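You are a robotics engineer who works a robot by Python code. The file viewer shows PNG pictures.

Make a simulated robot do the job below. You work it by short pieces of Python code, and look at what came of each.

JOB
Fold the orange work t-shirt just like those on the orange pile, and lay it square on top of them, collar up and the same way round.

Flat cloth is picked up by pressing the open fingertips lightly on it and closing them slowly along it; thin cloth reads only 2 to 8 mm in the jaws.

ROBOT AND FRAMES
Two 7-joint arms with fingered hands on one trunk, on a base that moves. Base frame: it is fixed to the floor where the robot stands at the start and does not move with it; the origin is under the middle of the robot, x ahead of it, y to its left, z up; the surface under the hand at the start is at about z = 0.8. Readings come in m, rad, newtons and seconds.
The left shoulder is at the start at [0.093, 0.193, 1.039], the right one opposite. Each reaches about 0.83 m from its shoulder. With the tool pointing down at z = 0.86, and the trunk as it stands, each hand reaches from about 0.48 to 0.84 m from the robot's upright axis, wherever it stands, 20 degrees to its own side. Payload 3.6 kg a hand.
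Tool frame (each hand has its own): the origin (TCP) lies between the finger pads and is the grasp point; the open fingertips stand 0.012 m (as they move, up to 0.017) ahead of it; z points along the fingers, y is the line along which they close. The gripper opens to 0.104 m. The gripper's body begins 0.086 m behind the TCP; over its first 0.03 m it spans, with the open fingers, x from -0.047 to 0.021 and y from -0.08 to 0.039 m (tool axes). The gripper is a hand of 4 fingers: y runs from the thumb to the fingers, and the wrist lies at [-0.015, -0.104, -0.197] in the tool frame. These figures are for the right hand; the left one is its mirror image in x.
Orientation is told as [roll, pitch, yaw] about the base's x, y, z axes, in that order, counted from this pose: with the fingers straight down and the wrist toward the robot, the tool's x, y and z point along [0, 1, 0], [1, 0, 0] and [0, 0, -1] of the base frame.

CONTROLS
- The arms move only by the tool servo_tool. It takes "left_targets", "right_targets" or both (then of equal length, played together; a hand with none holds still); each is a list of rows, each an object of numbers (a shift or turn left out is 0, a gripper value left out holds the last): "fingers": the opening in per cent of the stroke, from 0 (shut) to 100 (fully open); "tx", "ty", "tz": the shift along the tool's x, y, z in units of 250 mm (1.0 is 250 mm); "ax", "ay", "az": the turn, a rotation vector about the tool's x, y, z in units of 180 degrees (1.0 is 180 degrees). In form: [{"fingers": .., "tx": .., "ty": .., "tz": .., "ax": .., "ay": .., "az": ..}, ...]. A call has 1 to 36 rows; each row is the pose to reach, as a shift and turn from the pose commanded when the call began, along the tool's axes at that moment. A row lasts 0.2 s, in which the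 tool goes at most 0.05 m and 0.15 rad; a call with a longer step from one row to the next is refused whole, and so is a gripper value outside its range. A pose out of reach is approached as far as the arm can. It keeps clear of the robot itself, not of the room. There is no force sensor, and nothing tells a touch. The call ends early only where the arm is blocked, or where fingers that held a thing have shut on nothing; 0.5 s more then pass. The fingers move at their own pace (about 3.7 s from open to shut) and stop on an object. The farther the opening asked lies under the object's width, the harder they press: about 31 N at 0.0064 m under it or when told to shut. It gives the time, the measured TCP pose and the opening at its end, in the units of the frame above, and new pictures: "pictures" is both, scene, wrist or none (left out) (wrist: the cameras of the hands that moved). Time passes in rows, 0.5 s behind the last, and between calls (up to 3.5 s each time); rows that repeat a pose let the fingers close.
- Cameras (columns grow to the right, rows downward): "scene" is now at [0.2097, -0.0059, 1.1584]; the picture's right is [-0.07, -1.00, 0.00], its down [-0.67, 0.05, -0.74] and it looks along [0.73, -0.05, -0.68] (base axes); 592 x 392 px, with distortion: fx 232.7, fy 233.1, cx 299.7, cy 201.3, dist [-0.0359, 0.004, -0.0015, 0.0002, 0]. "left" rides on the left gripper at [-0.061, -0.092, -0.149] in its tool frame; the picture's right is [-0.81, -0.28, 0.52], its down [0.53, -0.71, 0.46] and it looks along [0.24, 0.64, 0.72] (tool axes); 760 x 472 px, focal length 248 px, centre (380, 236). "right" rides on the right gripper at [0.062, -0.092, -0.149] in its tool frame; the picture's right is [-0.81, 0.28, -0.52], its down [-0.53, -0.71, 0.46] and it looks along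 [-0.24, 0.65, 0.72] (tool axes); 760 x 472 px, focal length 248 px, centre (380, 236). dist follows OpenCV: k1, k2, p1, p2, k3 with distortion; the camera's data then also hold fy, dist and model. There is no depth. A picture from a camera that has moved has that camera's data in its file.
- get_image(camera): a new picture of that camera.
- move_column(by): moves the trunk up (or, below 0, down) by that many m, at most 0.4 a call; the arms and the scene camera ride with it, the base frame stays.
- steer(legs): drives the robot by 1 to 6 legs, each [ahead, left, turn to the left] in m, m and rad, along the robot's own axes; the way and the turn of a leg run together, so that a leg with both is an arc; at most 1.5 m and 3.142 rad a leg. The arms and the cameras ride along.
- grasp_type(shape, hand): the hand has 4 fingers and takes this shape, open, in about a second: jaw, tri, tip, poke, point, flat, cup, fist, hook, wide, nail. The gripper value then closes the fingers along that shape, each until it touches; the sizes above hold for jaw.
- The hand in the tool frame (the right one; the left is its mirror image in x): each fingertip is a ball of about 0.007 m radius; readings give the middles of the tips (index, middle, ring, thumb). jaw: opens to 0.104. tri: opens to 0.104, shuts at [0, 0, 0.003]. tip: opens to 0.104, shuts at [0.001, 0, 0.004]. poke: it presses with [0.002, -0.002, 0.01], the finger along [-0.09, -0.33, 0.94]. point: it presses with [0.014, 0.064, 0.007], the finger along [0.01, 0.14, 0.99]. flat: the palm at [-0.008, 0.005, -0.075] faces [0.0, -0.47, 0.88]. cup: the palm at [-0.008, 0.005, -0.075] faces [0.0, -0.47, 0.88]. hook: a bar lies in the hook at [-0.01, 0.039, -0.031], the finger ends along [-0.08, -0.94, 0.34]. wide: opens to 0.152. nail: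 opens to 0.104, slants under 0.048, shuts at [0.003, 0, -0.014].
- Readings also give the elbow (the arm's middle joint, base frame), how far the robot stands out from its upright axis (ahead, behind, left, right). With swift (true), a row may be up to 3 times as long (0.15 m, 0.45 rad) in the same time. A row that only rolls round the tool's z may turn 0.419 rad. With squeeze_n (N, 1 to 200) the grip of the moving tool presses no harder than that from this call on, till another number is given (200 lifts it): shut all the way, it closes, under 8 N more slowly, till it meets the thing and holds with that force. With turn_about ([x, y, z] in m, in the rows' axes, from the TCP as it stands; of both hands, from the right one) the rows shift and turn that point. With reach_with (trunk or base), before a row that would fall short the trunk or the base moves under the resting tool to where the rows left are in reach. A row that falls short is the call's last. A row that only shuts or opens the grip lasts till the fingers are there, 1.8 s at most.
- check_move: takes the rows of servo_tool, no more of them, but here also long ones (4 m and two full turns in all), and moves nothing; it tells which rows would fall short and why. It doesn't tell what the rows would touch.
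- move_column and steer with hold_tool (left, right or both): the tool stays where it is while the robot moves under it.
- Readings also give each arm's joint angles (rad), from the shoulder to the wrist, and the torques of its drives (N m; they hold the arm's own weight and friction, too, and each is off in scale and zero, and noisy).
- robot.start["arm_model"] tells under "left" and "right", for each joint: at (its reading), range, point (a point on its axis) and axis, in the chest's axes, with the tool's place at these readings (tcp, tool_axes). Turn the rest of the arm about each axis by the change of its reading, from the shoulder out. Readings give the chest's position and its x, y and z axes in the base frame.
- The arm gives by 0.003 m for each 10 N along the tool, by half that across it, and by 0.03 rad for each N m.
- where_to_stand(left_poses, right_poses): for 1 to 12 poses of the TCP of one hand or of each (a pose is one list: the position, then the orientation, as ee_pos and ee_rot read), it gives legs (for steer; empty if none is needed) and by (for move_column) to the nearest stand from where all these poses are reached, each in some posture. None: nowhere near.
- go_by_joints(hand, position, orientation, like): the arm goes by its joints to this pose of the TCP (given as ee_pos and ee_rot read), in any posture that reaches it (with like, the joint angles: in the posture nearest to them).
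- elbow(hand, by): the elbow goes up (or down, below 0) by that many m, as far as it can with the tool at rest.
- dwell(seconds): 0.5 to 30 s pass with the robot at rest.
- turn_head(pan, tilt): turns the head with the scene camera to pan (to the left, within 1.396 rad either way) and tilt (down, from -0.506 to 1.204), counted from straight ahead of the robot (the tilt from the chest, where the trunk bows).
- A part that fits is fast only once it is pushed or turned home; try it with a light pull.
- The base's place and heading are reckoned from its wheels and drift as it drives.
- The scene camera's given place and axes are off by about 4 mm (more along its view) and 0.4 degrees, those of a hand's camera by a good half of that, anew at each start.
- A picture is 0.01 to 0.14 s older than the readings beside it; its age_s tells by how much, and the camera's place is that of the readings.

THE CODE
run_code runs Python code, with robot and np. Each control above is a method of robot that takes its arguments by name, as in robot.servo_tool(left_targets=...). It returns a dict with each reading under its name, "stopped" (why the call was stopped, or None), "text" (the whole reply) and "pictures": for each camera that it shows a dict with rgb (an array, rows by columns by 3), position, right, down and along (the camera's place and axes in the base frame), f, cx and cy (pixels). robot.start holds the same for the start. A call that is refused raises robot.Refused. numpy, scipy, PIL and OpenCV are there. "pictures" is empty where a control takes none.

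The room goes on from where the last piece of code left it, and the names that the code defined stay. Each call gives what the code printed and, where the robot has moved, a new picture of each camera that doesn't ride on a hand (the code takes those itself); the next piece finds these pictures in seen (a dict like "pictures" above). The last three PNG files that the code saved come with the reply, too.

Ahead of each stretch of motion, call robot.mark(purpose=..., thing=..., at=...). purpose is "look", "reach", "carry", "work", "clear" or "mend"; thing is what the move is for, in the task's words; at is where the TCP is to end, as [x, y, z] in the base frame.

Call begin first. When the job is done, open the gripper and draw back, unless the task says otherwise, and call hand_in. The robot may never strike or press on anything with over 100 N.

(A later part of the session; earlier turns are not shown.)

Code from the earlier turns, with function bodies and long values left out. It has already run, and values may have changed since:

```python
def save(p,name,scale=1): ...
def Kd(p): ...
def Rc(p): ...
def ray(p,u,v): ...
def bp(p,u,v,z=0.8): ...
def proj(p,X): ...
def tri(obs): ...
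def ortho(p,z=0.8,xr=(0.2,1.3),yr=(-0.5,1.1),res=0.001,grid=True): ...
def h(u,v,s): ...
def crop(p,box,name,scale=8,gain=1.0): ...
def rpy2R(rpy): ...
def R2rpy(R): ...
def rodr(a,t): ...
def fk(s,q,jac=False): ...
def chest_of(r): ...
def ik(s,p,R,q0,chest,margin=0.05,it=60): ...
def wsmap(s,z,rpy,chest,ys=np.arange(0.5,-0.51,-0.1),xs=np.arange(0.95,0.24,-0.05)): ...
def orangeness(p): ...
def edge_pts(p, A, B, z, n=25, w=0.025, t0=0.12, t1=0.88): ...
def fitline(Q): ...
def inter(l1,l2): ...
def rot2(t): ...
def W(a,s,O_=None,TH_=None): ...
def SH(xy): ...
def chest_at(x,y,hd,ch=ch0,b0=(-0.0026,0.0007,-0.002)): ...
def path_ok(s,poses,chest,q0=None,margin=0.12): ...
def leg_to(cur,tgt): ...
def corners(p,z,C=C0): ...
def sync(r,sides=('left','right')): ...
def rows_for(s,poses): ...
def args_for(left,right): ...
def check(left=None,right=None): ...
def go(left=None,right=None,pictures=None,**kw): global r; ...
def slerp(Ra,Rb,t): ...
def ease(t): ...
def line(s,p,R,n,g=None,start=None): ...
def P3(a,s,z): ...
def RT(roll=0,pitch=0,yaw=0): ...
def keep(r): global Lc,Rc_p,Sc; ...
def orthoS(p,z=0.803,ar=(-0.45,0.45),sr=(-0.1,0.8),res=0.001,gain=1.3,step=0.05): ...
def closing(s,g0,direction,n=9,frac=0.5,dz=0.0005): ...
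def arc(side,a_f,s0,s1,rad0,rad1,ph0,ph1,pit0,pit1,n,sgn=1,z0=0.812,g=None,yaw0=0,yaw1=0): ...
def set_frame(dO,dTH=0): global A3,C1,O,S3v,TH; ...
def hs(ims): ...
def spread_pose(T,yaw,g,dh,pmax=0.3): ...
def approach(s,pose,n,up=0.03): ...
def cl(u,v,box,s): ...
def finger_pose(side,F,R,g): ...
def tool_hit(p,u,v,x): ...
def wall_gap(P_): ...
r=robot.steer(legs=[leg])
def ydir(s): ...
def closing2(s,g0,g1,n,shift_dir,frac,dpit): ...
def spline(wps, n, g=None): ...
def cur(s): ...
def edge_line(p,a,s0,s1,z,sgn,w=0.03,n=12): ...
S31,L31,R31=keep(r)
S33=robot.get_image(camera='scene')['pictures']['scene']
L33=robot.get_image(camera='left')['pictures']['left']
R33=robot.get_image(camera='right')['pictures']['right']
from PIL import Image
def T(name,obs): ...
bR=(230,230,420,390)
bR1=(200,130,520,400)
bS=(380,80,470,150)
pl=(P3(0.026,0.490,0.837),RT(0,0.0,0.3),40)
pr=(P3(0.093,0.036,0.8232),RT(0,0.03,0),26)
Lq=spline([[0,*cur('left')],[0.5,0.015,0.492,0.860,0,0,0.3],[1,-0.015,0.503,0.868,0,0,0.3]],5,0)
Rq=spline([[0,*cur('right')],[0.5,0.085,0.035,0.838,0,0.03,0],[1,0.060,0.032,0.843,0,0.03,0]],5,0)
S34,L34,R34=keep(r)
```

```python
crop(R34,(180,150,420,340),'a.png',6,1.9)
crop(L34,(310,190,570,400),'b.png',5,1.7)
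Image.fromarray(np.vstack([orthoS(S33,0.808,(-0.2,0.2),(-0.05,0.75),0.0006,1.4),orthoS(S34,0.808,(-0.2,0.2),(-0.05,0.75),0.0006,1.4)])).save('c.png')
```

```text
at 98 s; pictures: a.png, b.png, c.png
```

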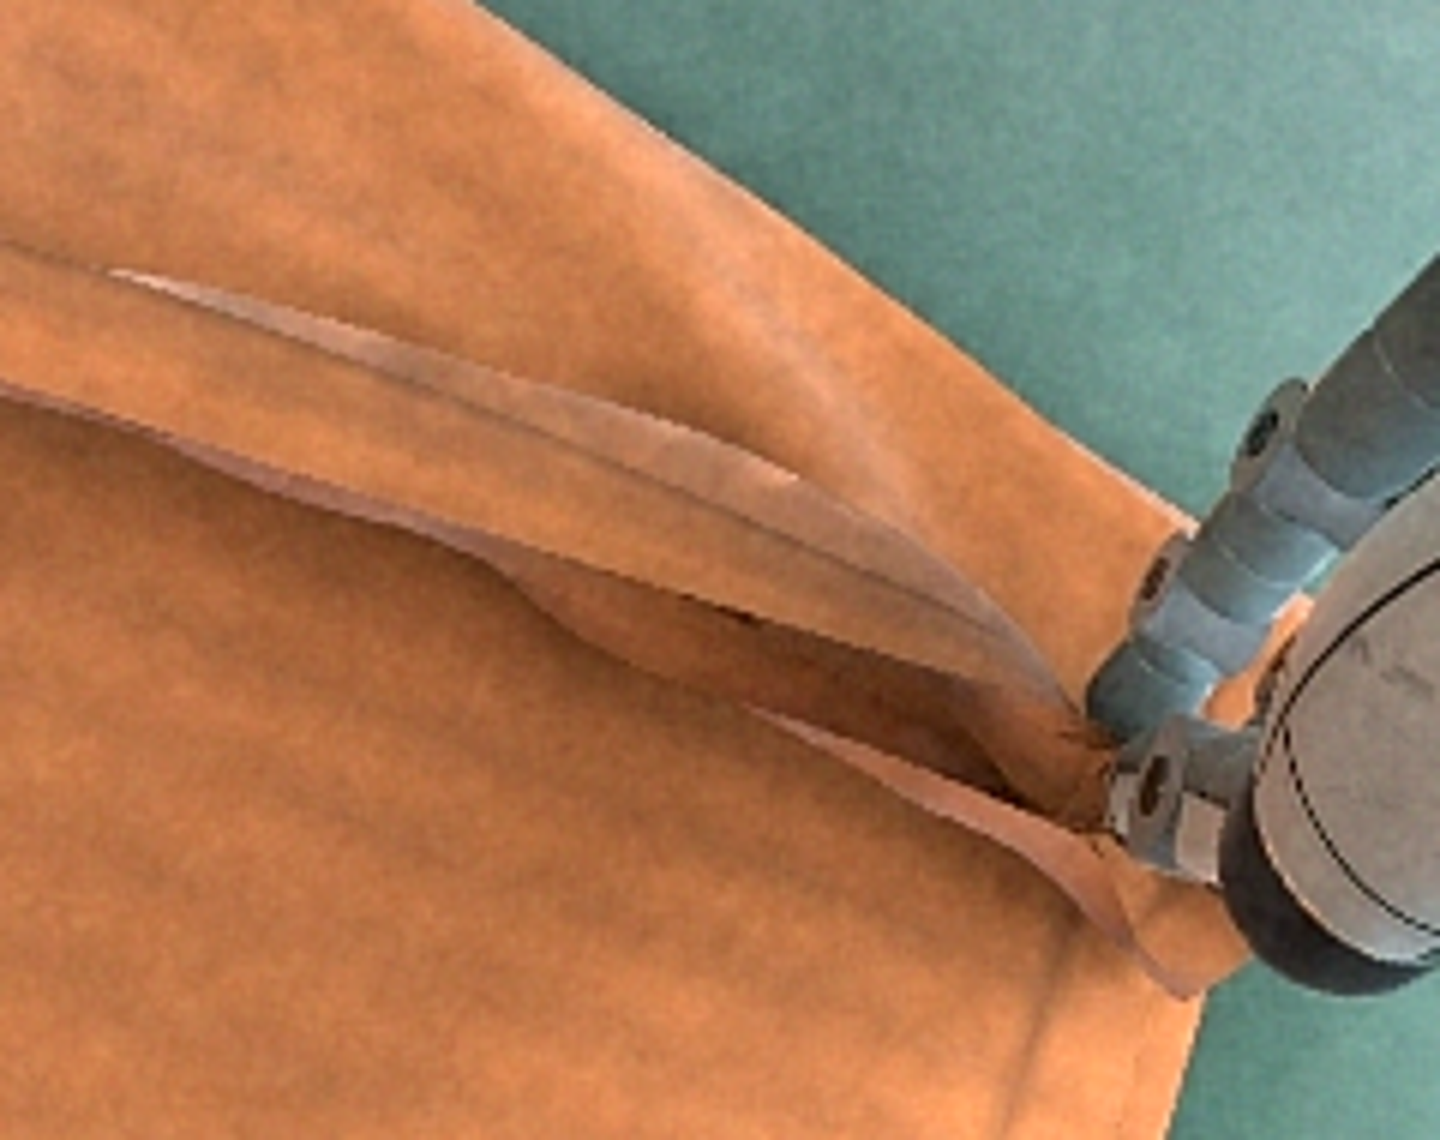

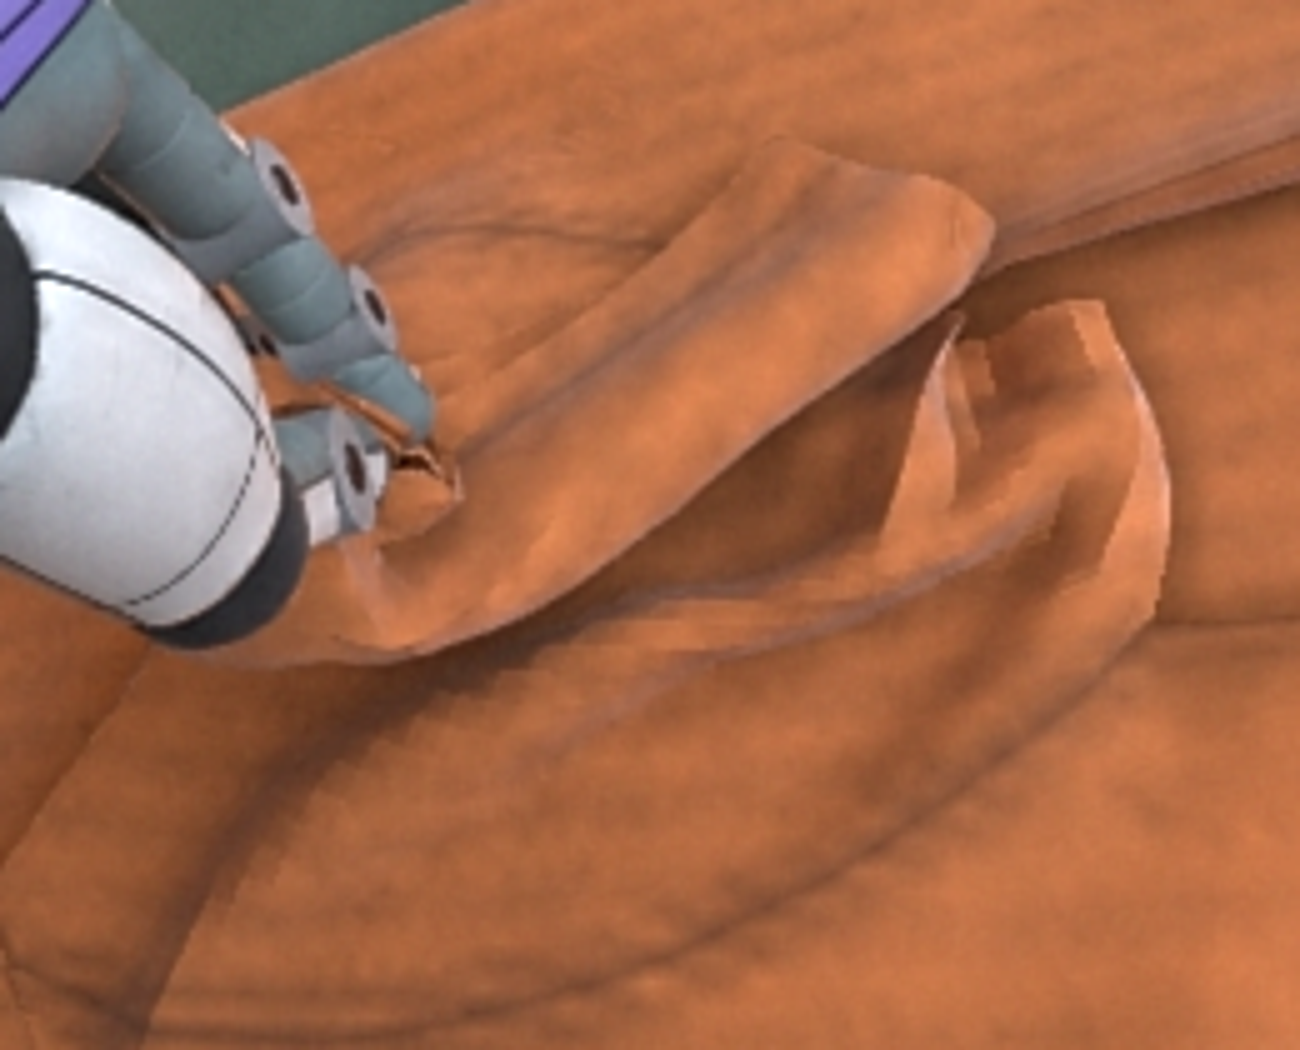

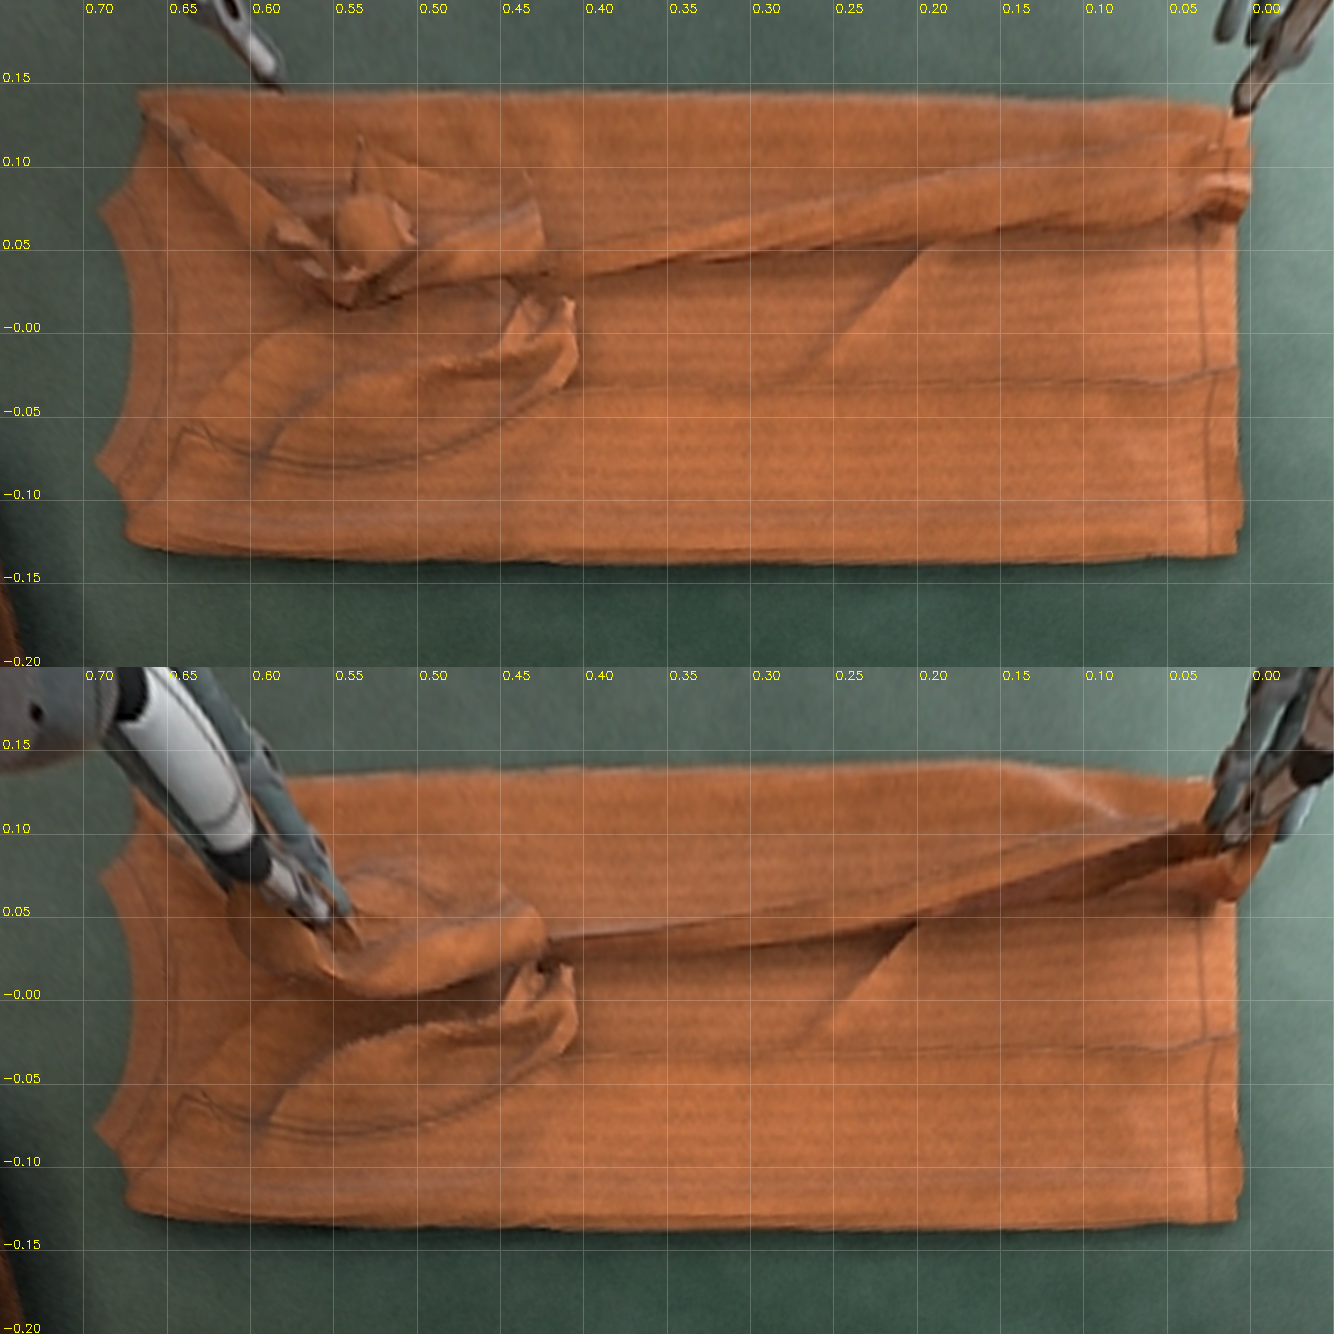

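```python
for nm,p,s0,s1 in [('S33',S33,0.03,0.65),('S34',S34,0.05,0.56),('L33',L33,0.15,0.52),('L34',L34,0.12,0.5),('R33',R33,0.03,0.4),('R34',R34,0.03,0.4)]:
    e=edge_line(p,0.135,s0,s1,0.808,1)
    print(nm,[(round(x[1],2),round(x[0],3)) for x in e.tolist()])
crop(S34,(100,70,260,180),'a.png',8,1.5)
crop(S34,(350,80,480,150),'b.png',10,1.5)
```

```text
S33 [(0.03, 0.138), (0.09, 0.14), (0.14, 0.141), (0.2, 0.143), (0.26, 0.144), (0.31, 0.144), (0.37, 0.145), (0.42, 0.144), (0.48, 0.145), (0.54, 0.144), (0.59, 0.145)]
S34 [(0.05, 0.134), (0.1, 0.139), (0.14, 0.143), (0.19, 0.143), (0.24, 0.142), (0.28, 0.141), (0.33, 0.14), (0.37, 0.139), (0.42, 0.139), (0.47, 0.138), (0.51, 0.137), (0.56, 0.134)]
L33 [(0.18, 0.134), (0.22, 0.134), (0.25, 0.134), (0.28, 0.134), (0.32, 0.134), (0.35, 0.134), (0.39, 0.133), (0.42, 0.132), (0.45, 0.132), (0.49, 0.133), (0.52, 0.132)]
L34 [(0.26, 0.132), (0.29, 0.132), (0.33, 0.131), (0.36, 0.131), (0.4, 0.13), (0.43, 0.128), (0.47, 0.128), (0.5, 0.126)]
R33 [(0.03, 0.13), (0.06, 0.135), (0.1, 0.136), (0.13, 0.136), (0.16, 0.137), (0.2, 0.137), (0.23, 0.137), (0.27, 0.137), (0.3, 0.137)]
R34 [(0.06, 0.13), (0.1, 0.134), (0.13, 0.136), (0.16, 0.137), (0.2, 0.137), (0.23, 0.136), (0.27, 0.136), (0.3, 0.135)]
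at 98 s; pictures: a.png, b.png
```

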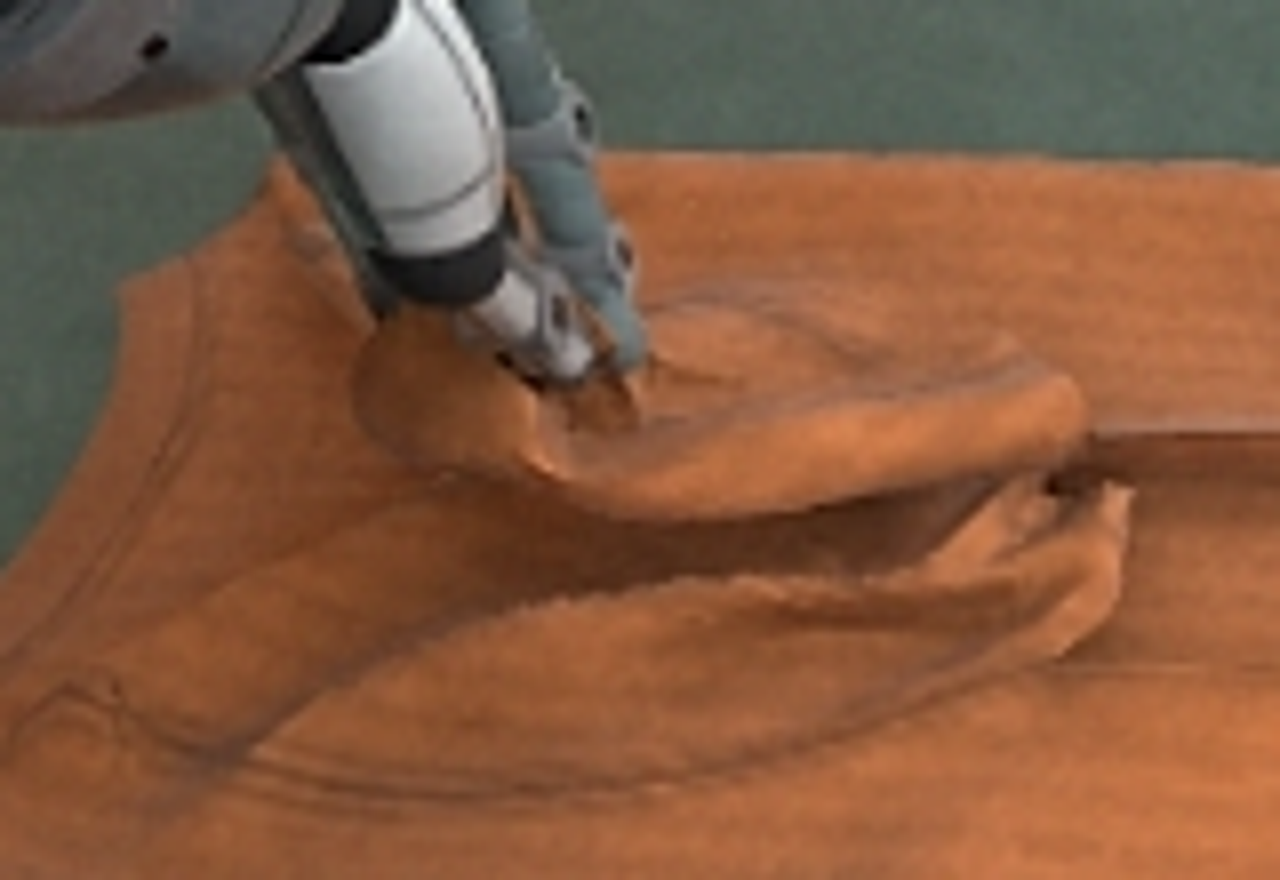

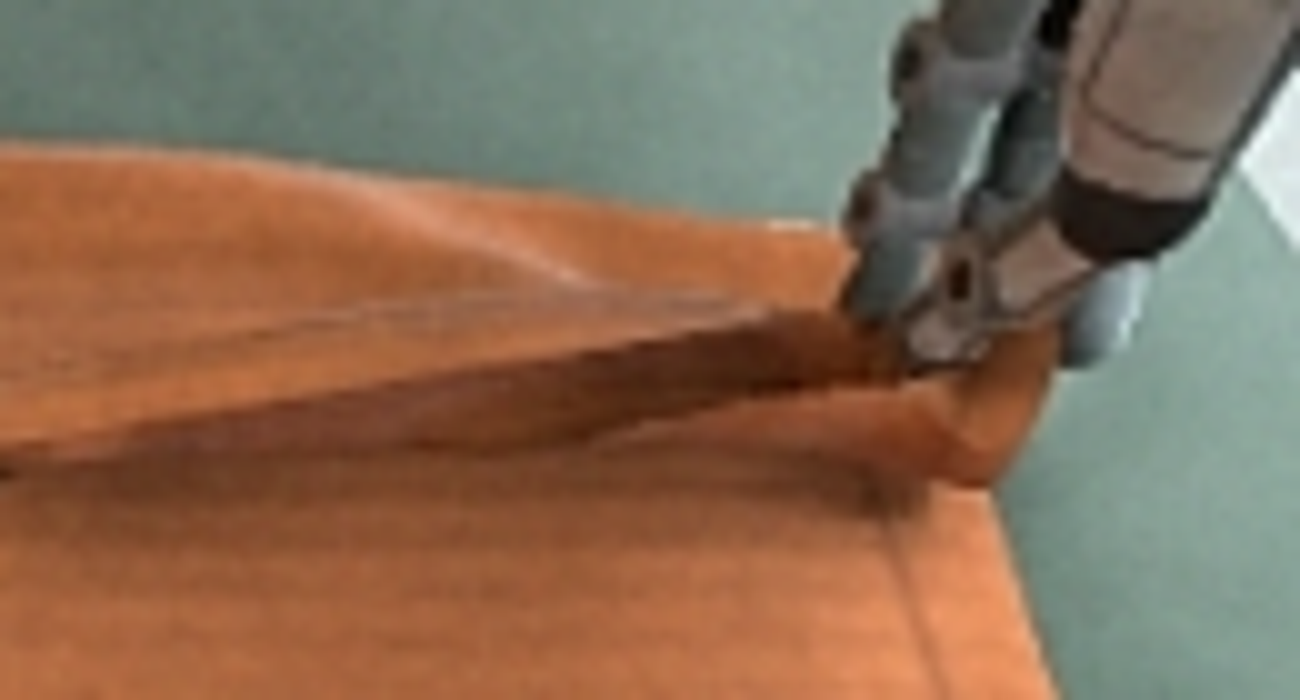

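```python
robot.mark(purpose='work',thing='far sleeve and side edge of the orange t-shirt',at=P3(-0.022,0.513,0.838).tolist())
Lq=line('left',P3(-0.022,0.513,0.838),RT(0,0.05,0.3),4,0)
Rq=line('right',P3(0.056,0.033,0.826),RT(0,0.05,0),4,0)
# open with the fingers staying put, the thumb going toward the robot
for g in (10,20,30):
    Lq.append((P3(-0.022,0.513,0.838+g*0.0002)-ydir('left')*g*0.00104*0.3,RT(0,0.05,0.3),g))
    Rq.append((P3(0.056,0.033,0.826+g*0.0002)-ydir('right')*g*0.00104*0.3,RT(0,0.05,0),g))
go(Lq,Rq)
robot.mark(purpose='reach',thing='turned-back margins of the orange t-shirt',at=P3(0.05,0.50,0.89).tolist())
Lq=spline([[0,*cur('left')],[0.45,-0.028,0.512,0.878,0,0.12,0.2],[1,0.05,0.50,0.89,0,0.3,0.0]],7,40)
Rq=spline([[0,*cur('right')],[0.45,0.05,0.035,0.858,0,0.12,0],[1,0.085,0.05,0.868,0,0.3,0]],7,40)
go(Lq,Rq,'both');S35,L35,R35=keep(r)
```

```text
left pos [0.852, 0.2619, 0.8436] err [ 0.0007  0.0001 -0.0004] rot [0.0, 0.045, -0.284] w 0.0289 tq [6.69, 1.8, 5.9, -0.03, -0.62, 0.12, 0.09]
right pos [0.6536, -0.1792, 0.8316] err [ 0.0007 -0.0001 -0.0004] rot [0.002, 0.049, -0.588] w 0.0296 tq [14.35, 4.28, 5.44, 2.43, -0.18, -0.36, -0.05]
left pos [0.9134, 0.2083, 0.89] err [ 0.0002 -0.0003  0.    ] rot [-0.002, 0.299, -0.588] w 0.04 tq [10.81, -0.2, 7.25, -0.14, -0.31, 0.36, 0.08]
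right pos [0.6942, -0.1862, 0.868] err [-0.0001 -0.0001  0.    ] rot [-0.002, 0.297, -0.586] w 0.0411 tq [17.94, 1.45, 5.43, 2.13, -0.02, -0.21, 0.0]
at 101 s; pictures: scene, scene.png, left.png, right.png
```

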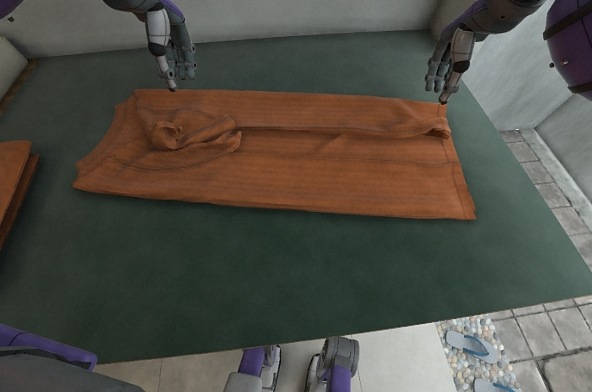

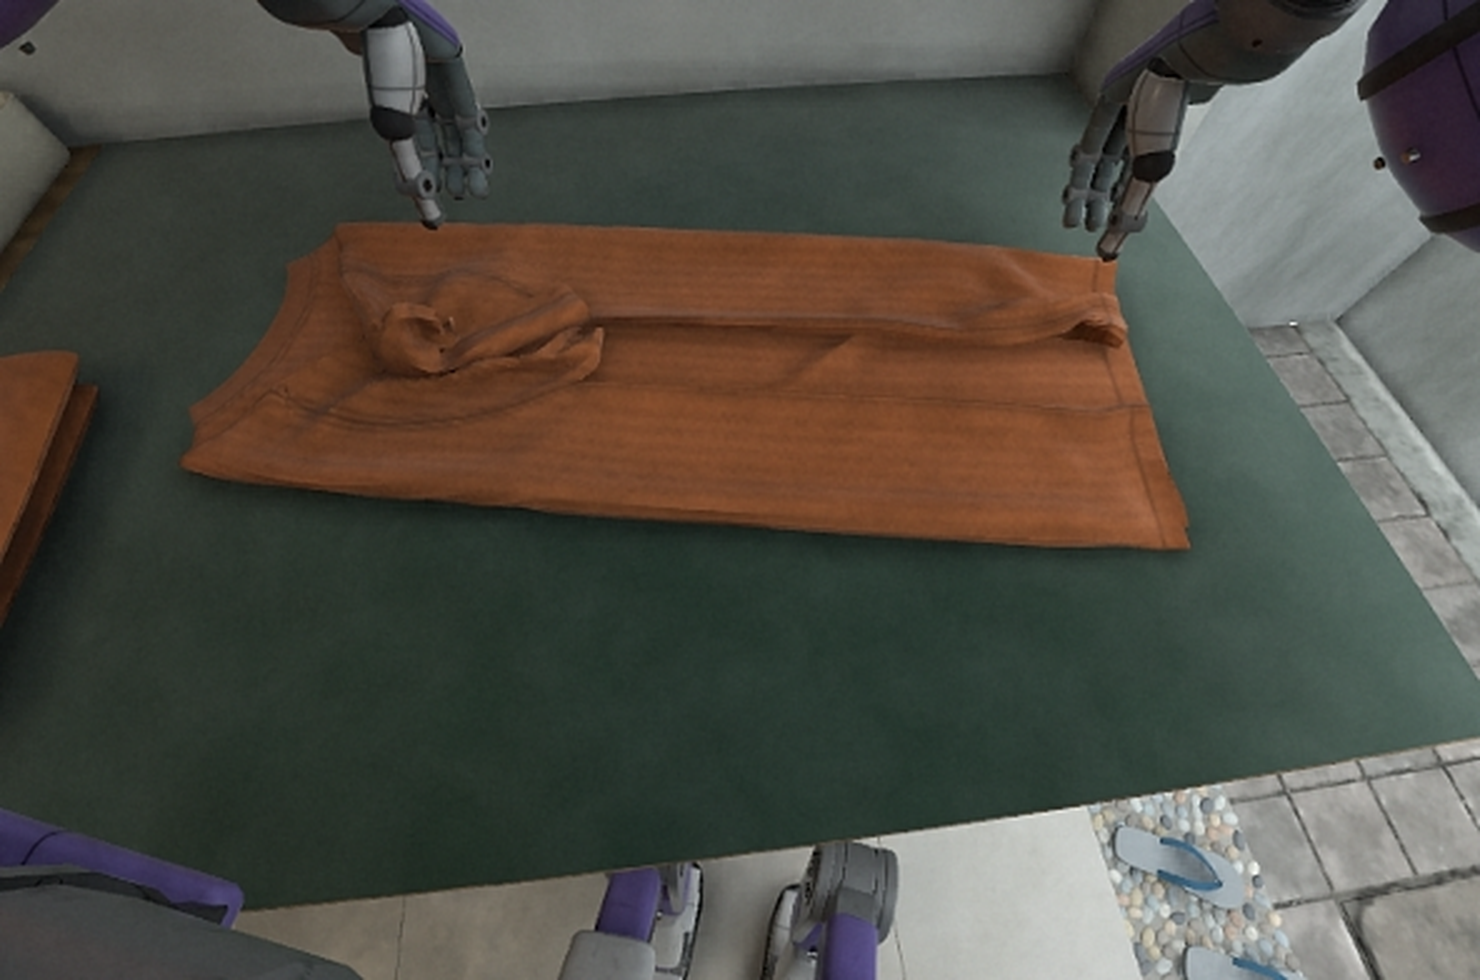

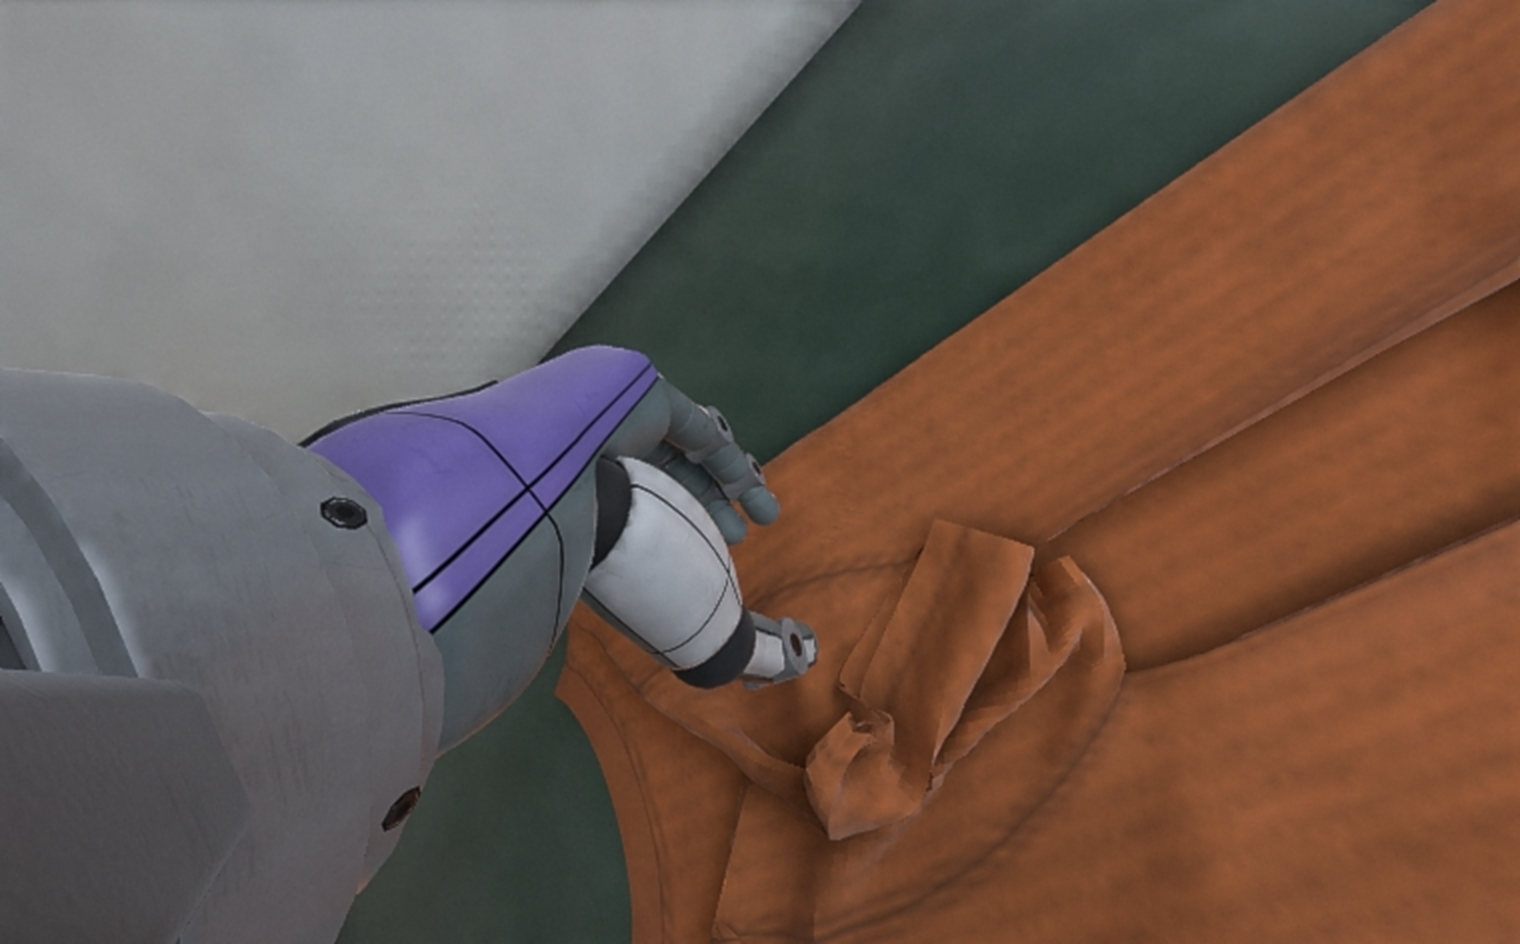

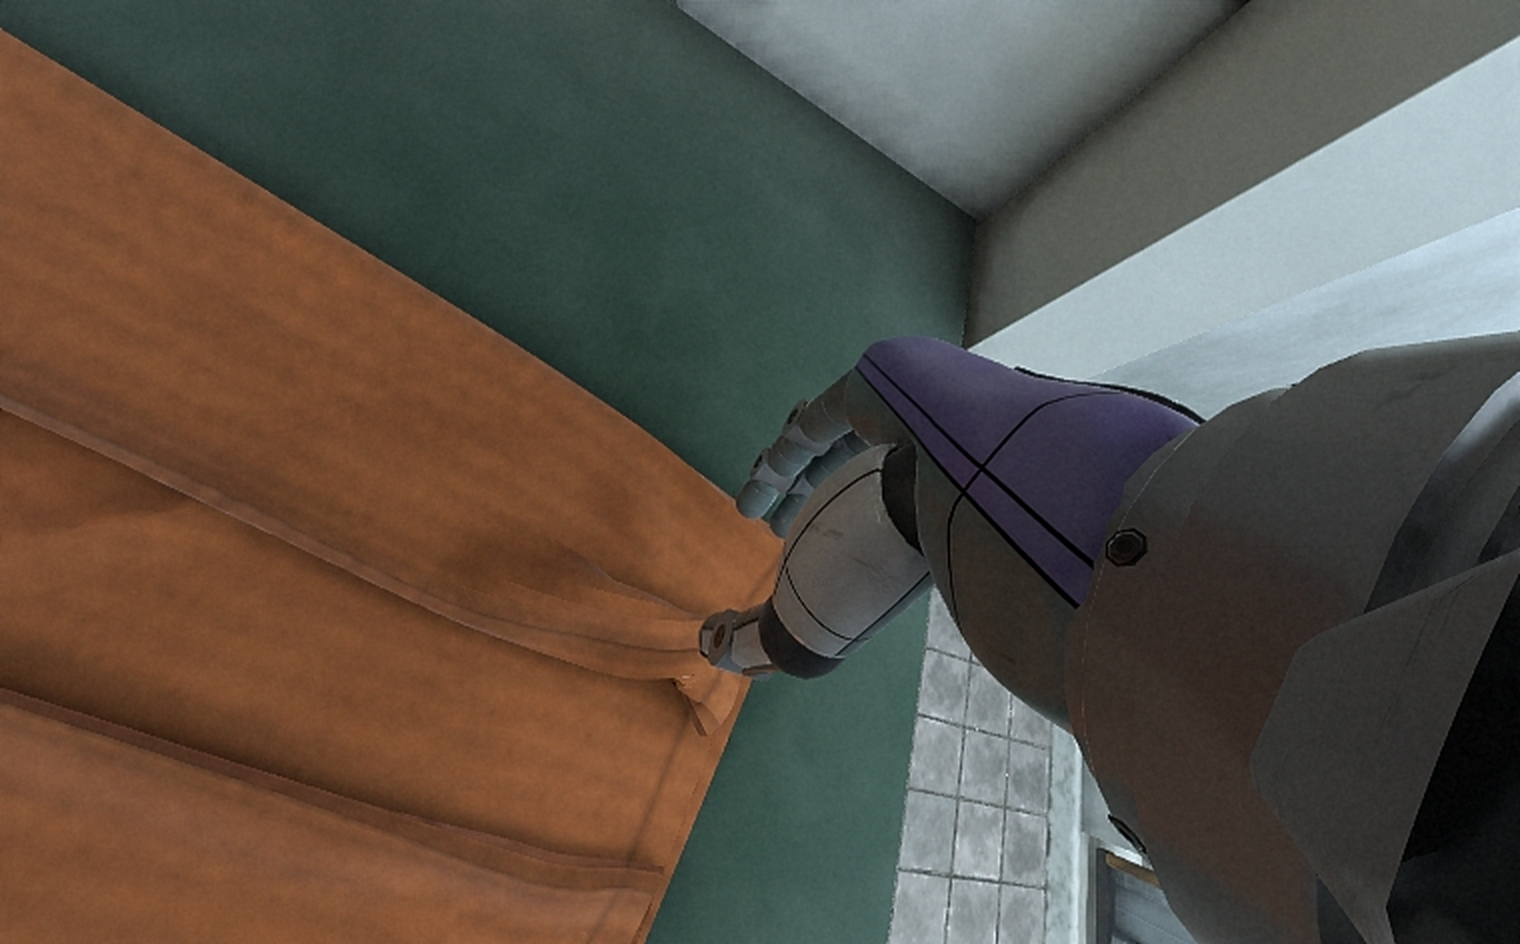

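```python
bL=(300,240,580,440);bS=(125,85,255,175)
crop(L35,bL,'a.png',5,1.6)
crop(S35,bS,'b.png',10,1.5)
im1=Image.fromarray(np.clip(R35['rgb']*1.8,0,255).astype(np.uint8)).crop((220,240,400,390)).resize((900,750),Image.BICUBIC)
im2=Image.fromarray(np.clip(S35['rgb']*1.5,0,255).astype(np.uint8)).crop((385,85,465,160)).resize((800,750),Image.BICUBIC)
Image.fromarray(np.hstack([im1,im2])).save('c.png')
```

```text
at 101 s; pictures: a.png, b.png, c.png
```

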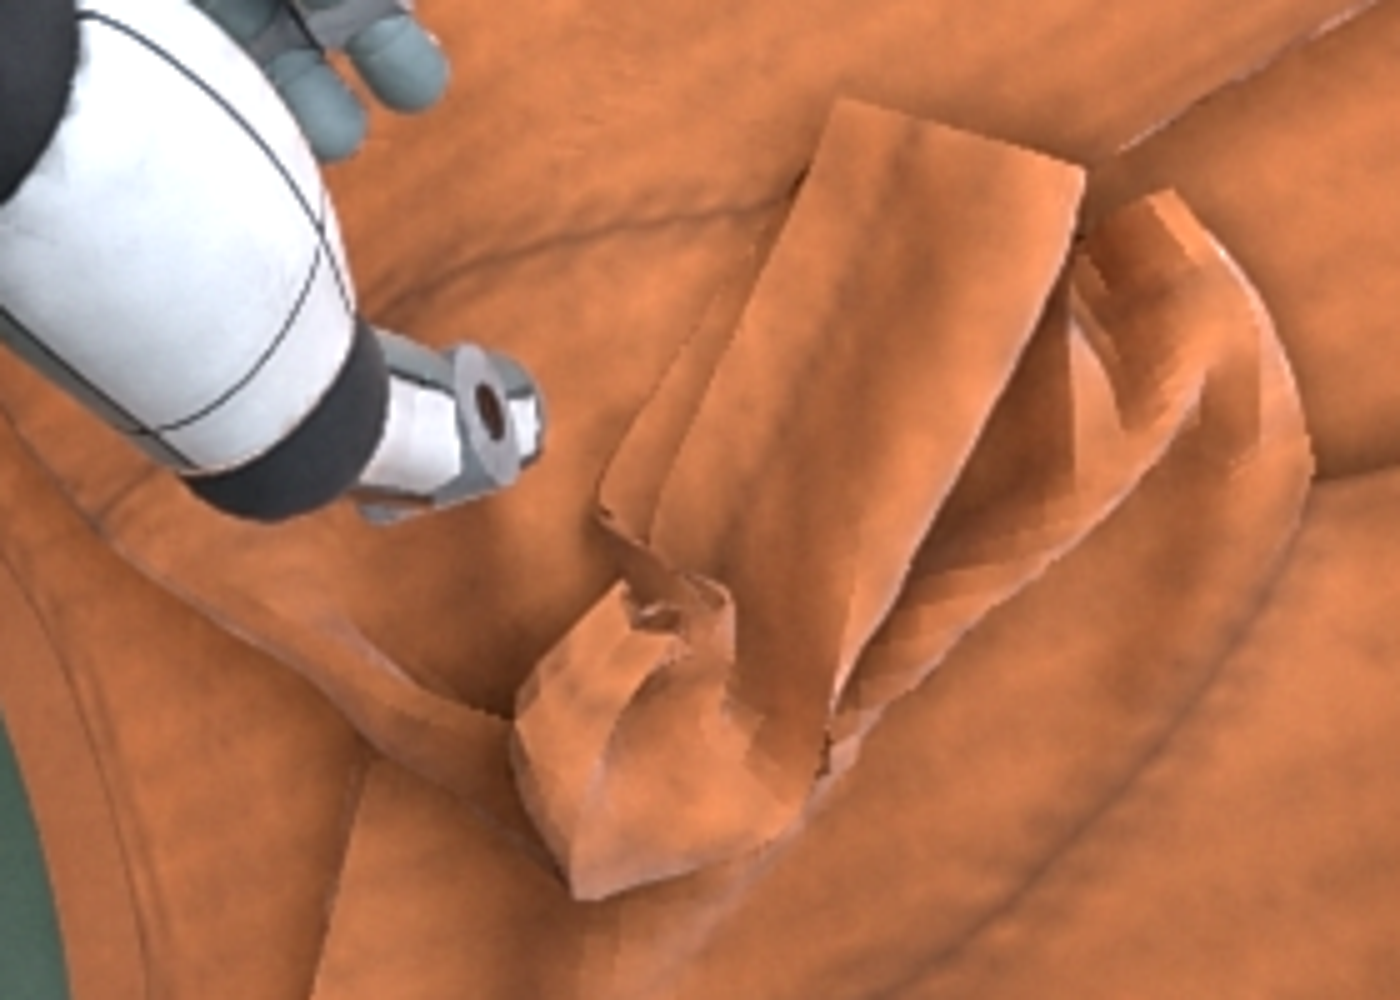

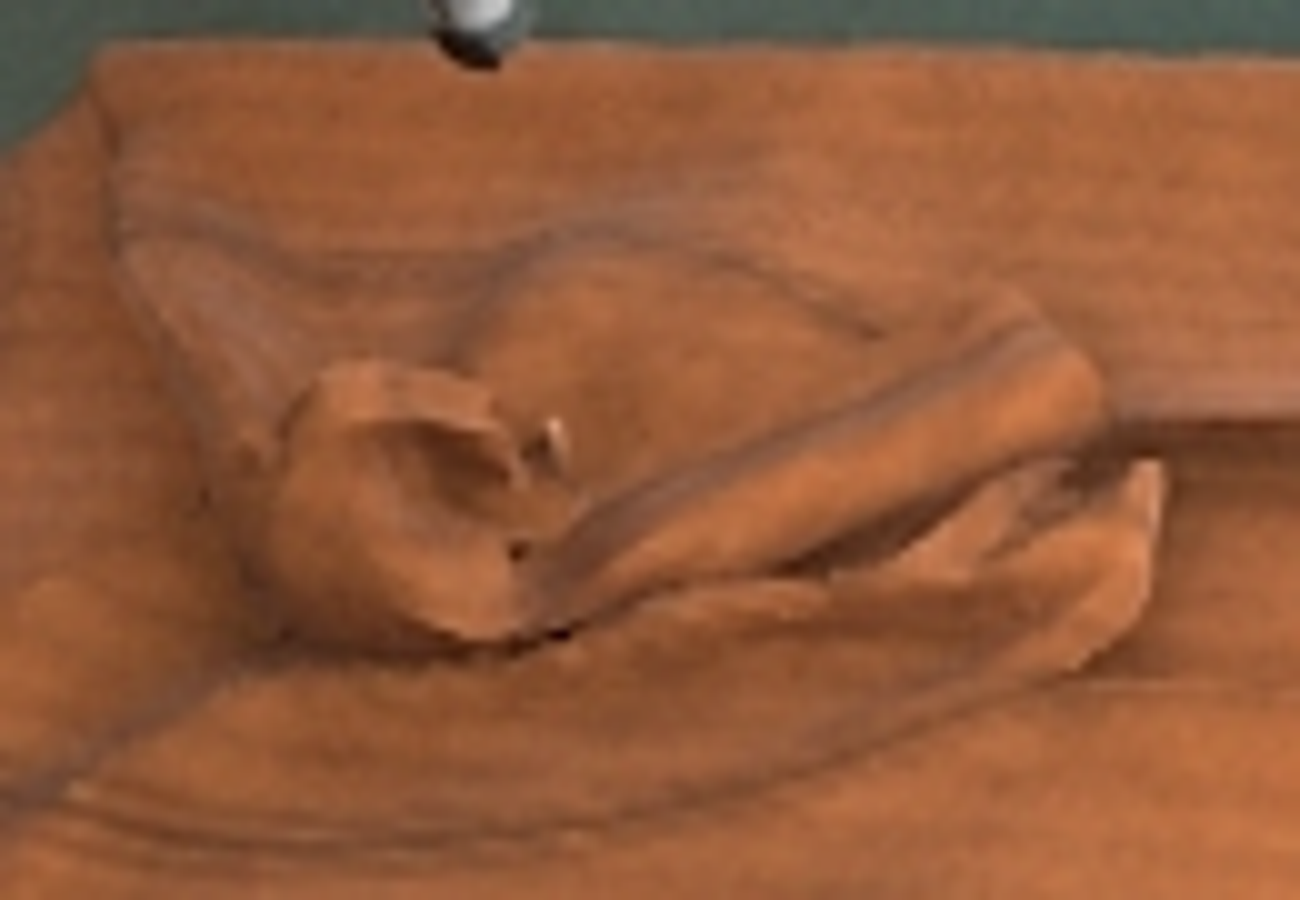

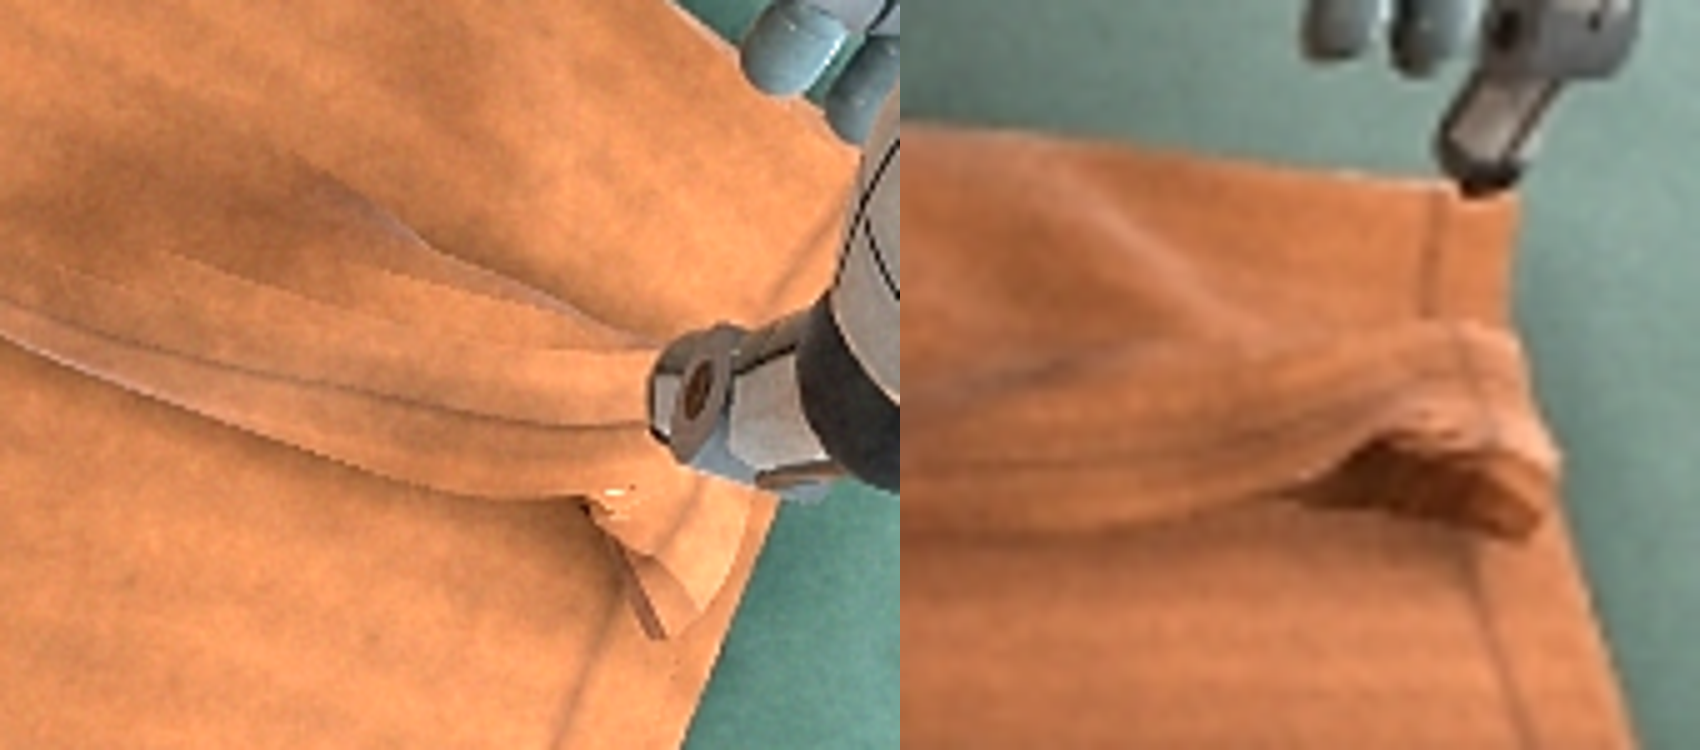

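```python
T('lower corner',[(L35,*cl(840,98,bL,5)),(S35,*cl(1000,283,bS,10))])
T('crease r',[(L35,*cl(1085,172,bL,5)),(S35,*cl(1105,395,bS,10))])
T('point',[(L35,*cl(600,505,bL,5)),(S35,*cl(553,422,bS,10))])
T('lump tip',[(L35,*cl(622,582,bL,5)),(S35,*cl(490,385,bS,10))])
T('lump left',[(L35,*cl(515,715,bL,5)),(S35,*cl(325,372,bS,10))])
T('lump near',[(L35,*cl(580,898,bL,5)),(S35,*cl(275,570,bS,10))])
T('crease l',[(L35,*cl(790,830,bL,5)),(S35,*cl(490,640,bS,10))])
T('seam',[(L35,*cl(100,520,bL,5)),(S35,*cl(120,245,bS,10))])
b1=(220,240,400,390);b2=(385,85,465,160)
T('hem bunch end',[(R35,*cl(660,637,b1,5)),(S35,*cl(1525-900,540,b2,10))])
T('hem bunch kink',[(R35,*cl(600,497,b1,5)),(S35,*cl(1385-900,435,b2,10))])
for z in (0.815,0.825): print(z,SH(bp(S35,*cl(1505-900,330,b2,10),z)),SH(bp(R35,*cl(430,248,b1,5),z)),SH(bp(R35,*cl(620,335,b1,5),z)))
Image.fromarray(orthoS(S35,0.812,(-0.2,0.2),(-0.05,0.75),0.0006,1.4)).save('c.png')
```

```text
lower corner [0.0456 0.4406 0.8262] [0.0002 0.0002]
crease r [0.0159 0.414  0.8278] [0.0009 0.0009]
point [0.0042 0.5147 0.8262] [0.0001 0.0001]
lump tip [-0.0076  0.5116  0.8465] [0.0009 0.0009]
lump left [-0.0167  0.533   0.8567] [0.0005 0.0005]
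lump near [-0.0451  0.542   0.8391] [0.0006 0.0006]
crease l [-0.0496  0.508   0.8291] [0.0014 0.0014]
seam [0.0459 0.6175 0.8255] [0.0004 0.0004]
hem bunch end [0.0261 0.0207 0.8148] [0.0011 0.0011]
hem bunch kink [0.042  0.0457 0.8227] [0.0028 0.0028]
0.815 [0.0814 0.0135] [0.0637 0.0873] [0.0661 0.0503]
0.825 [0.0696 0.0216] [0.0627 0.0884] [0.065  0.0531]
at 101 s; pictures: c.png
```

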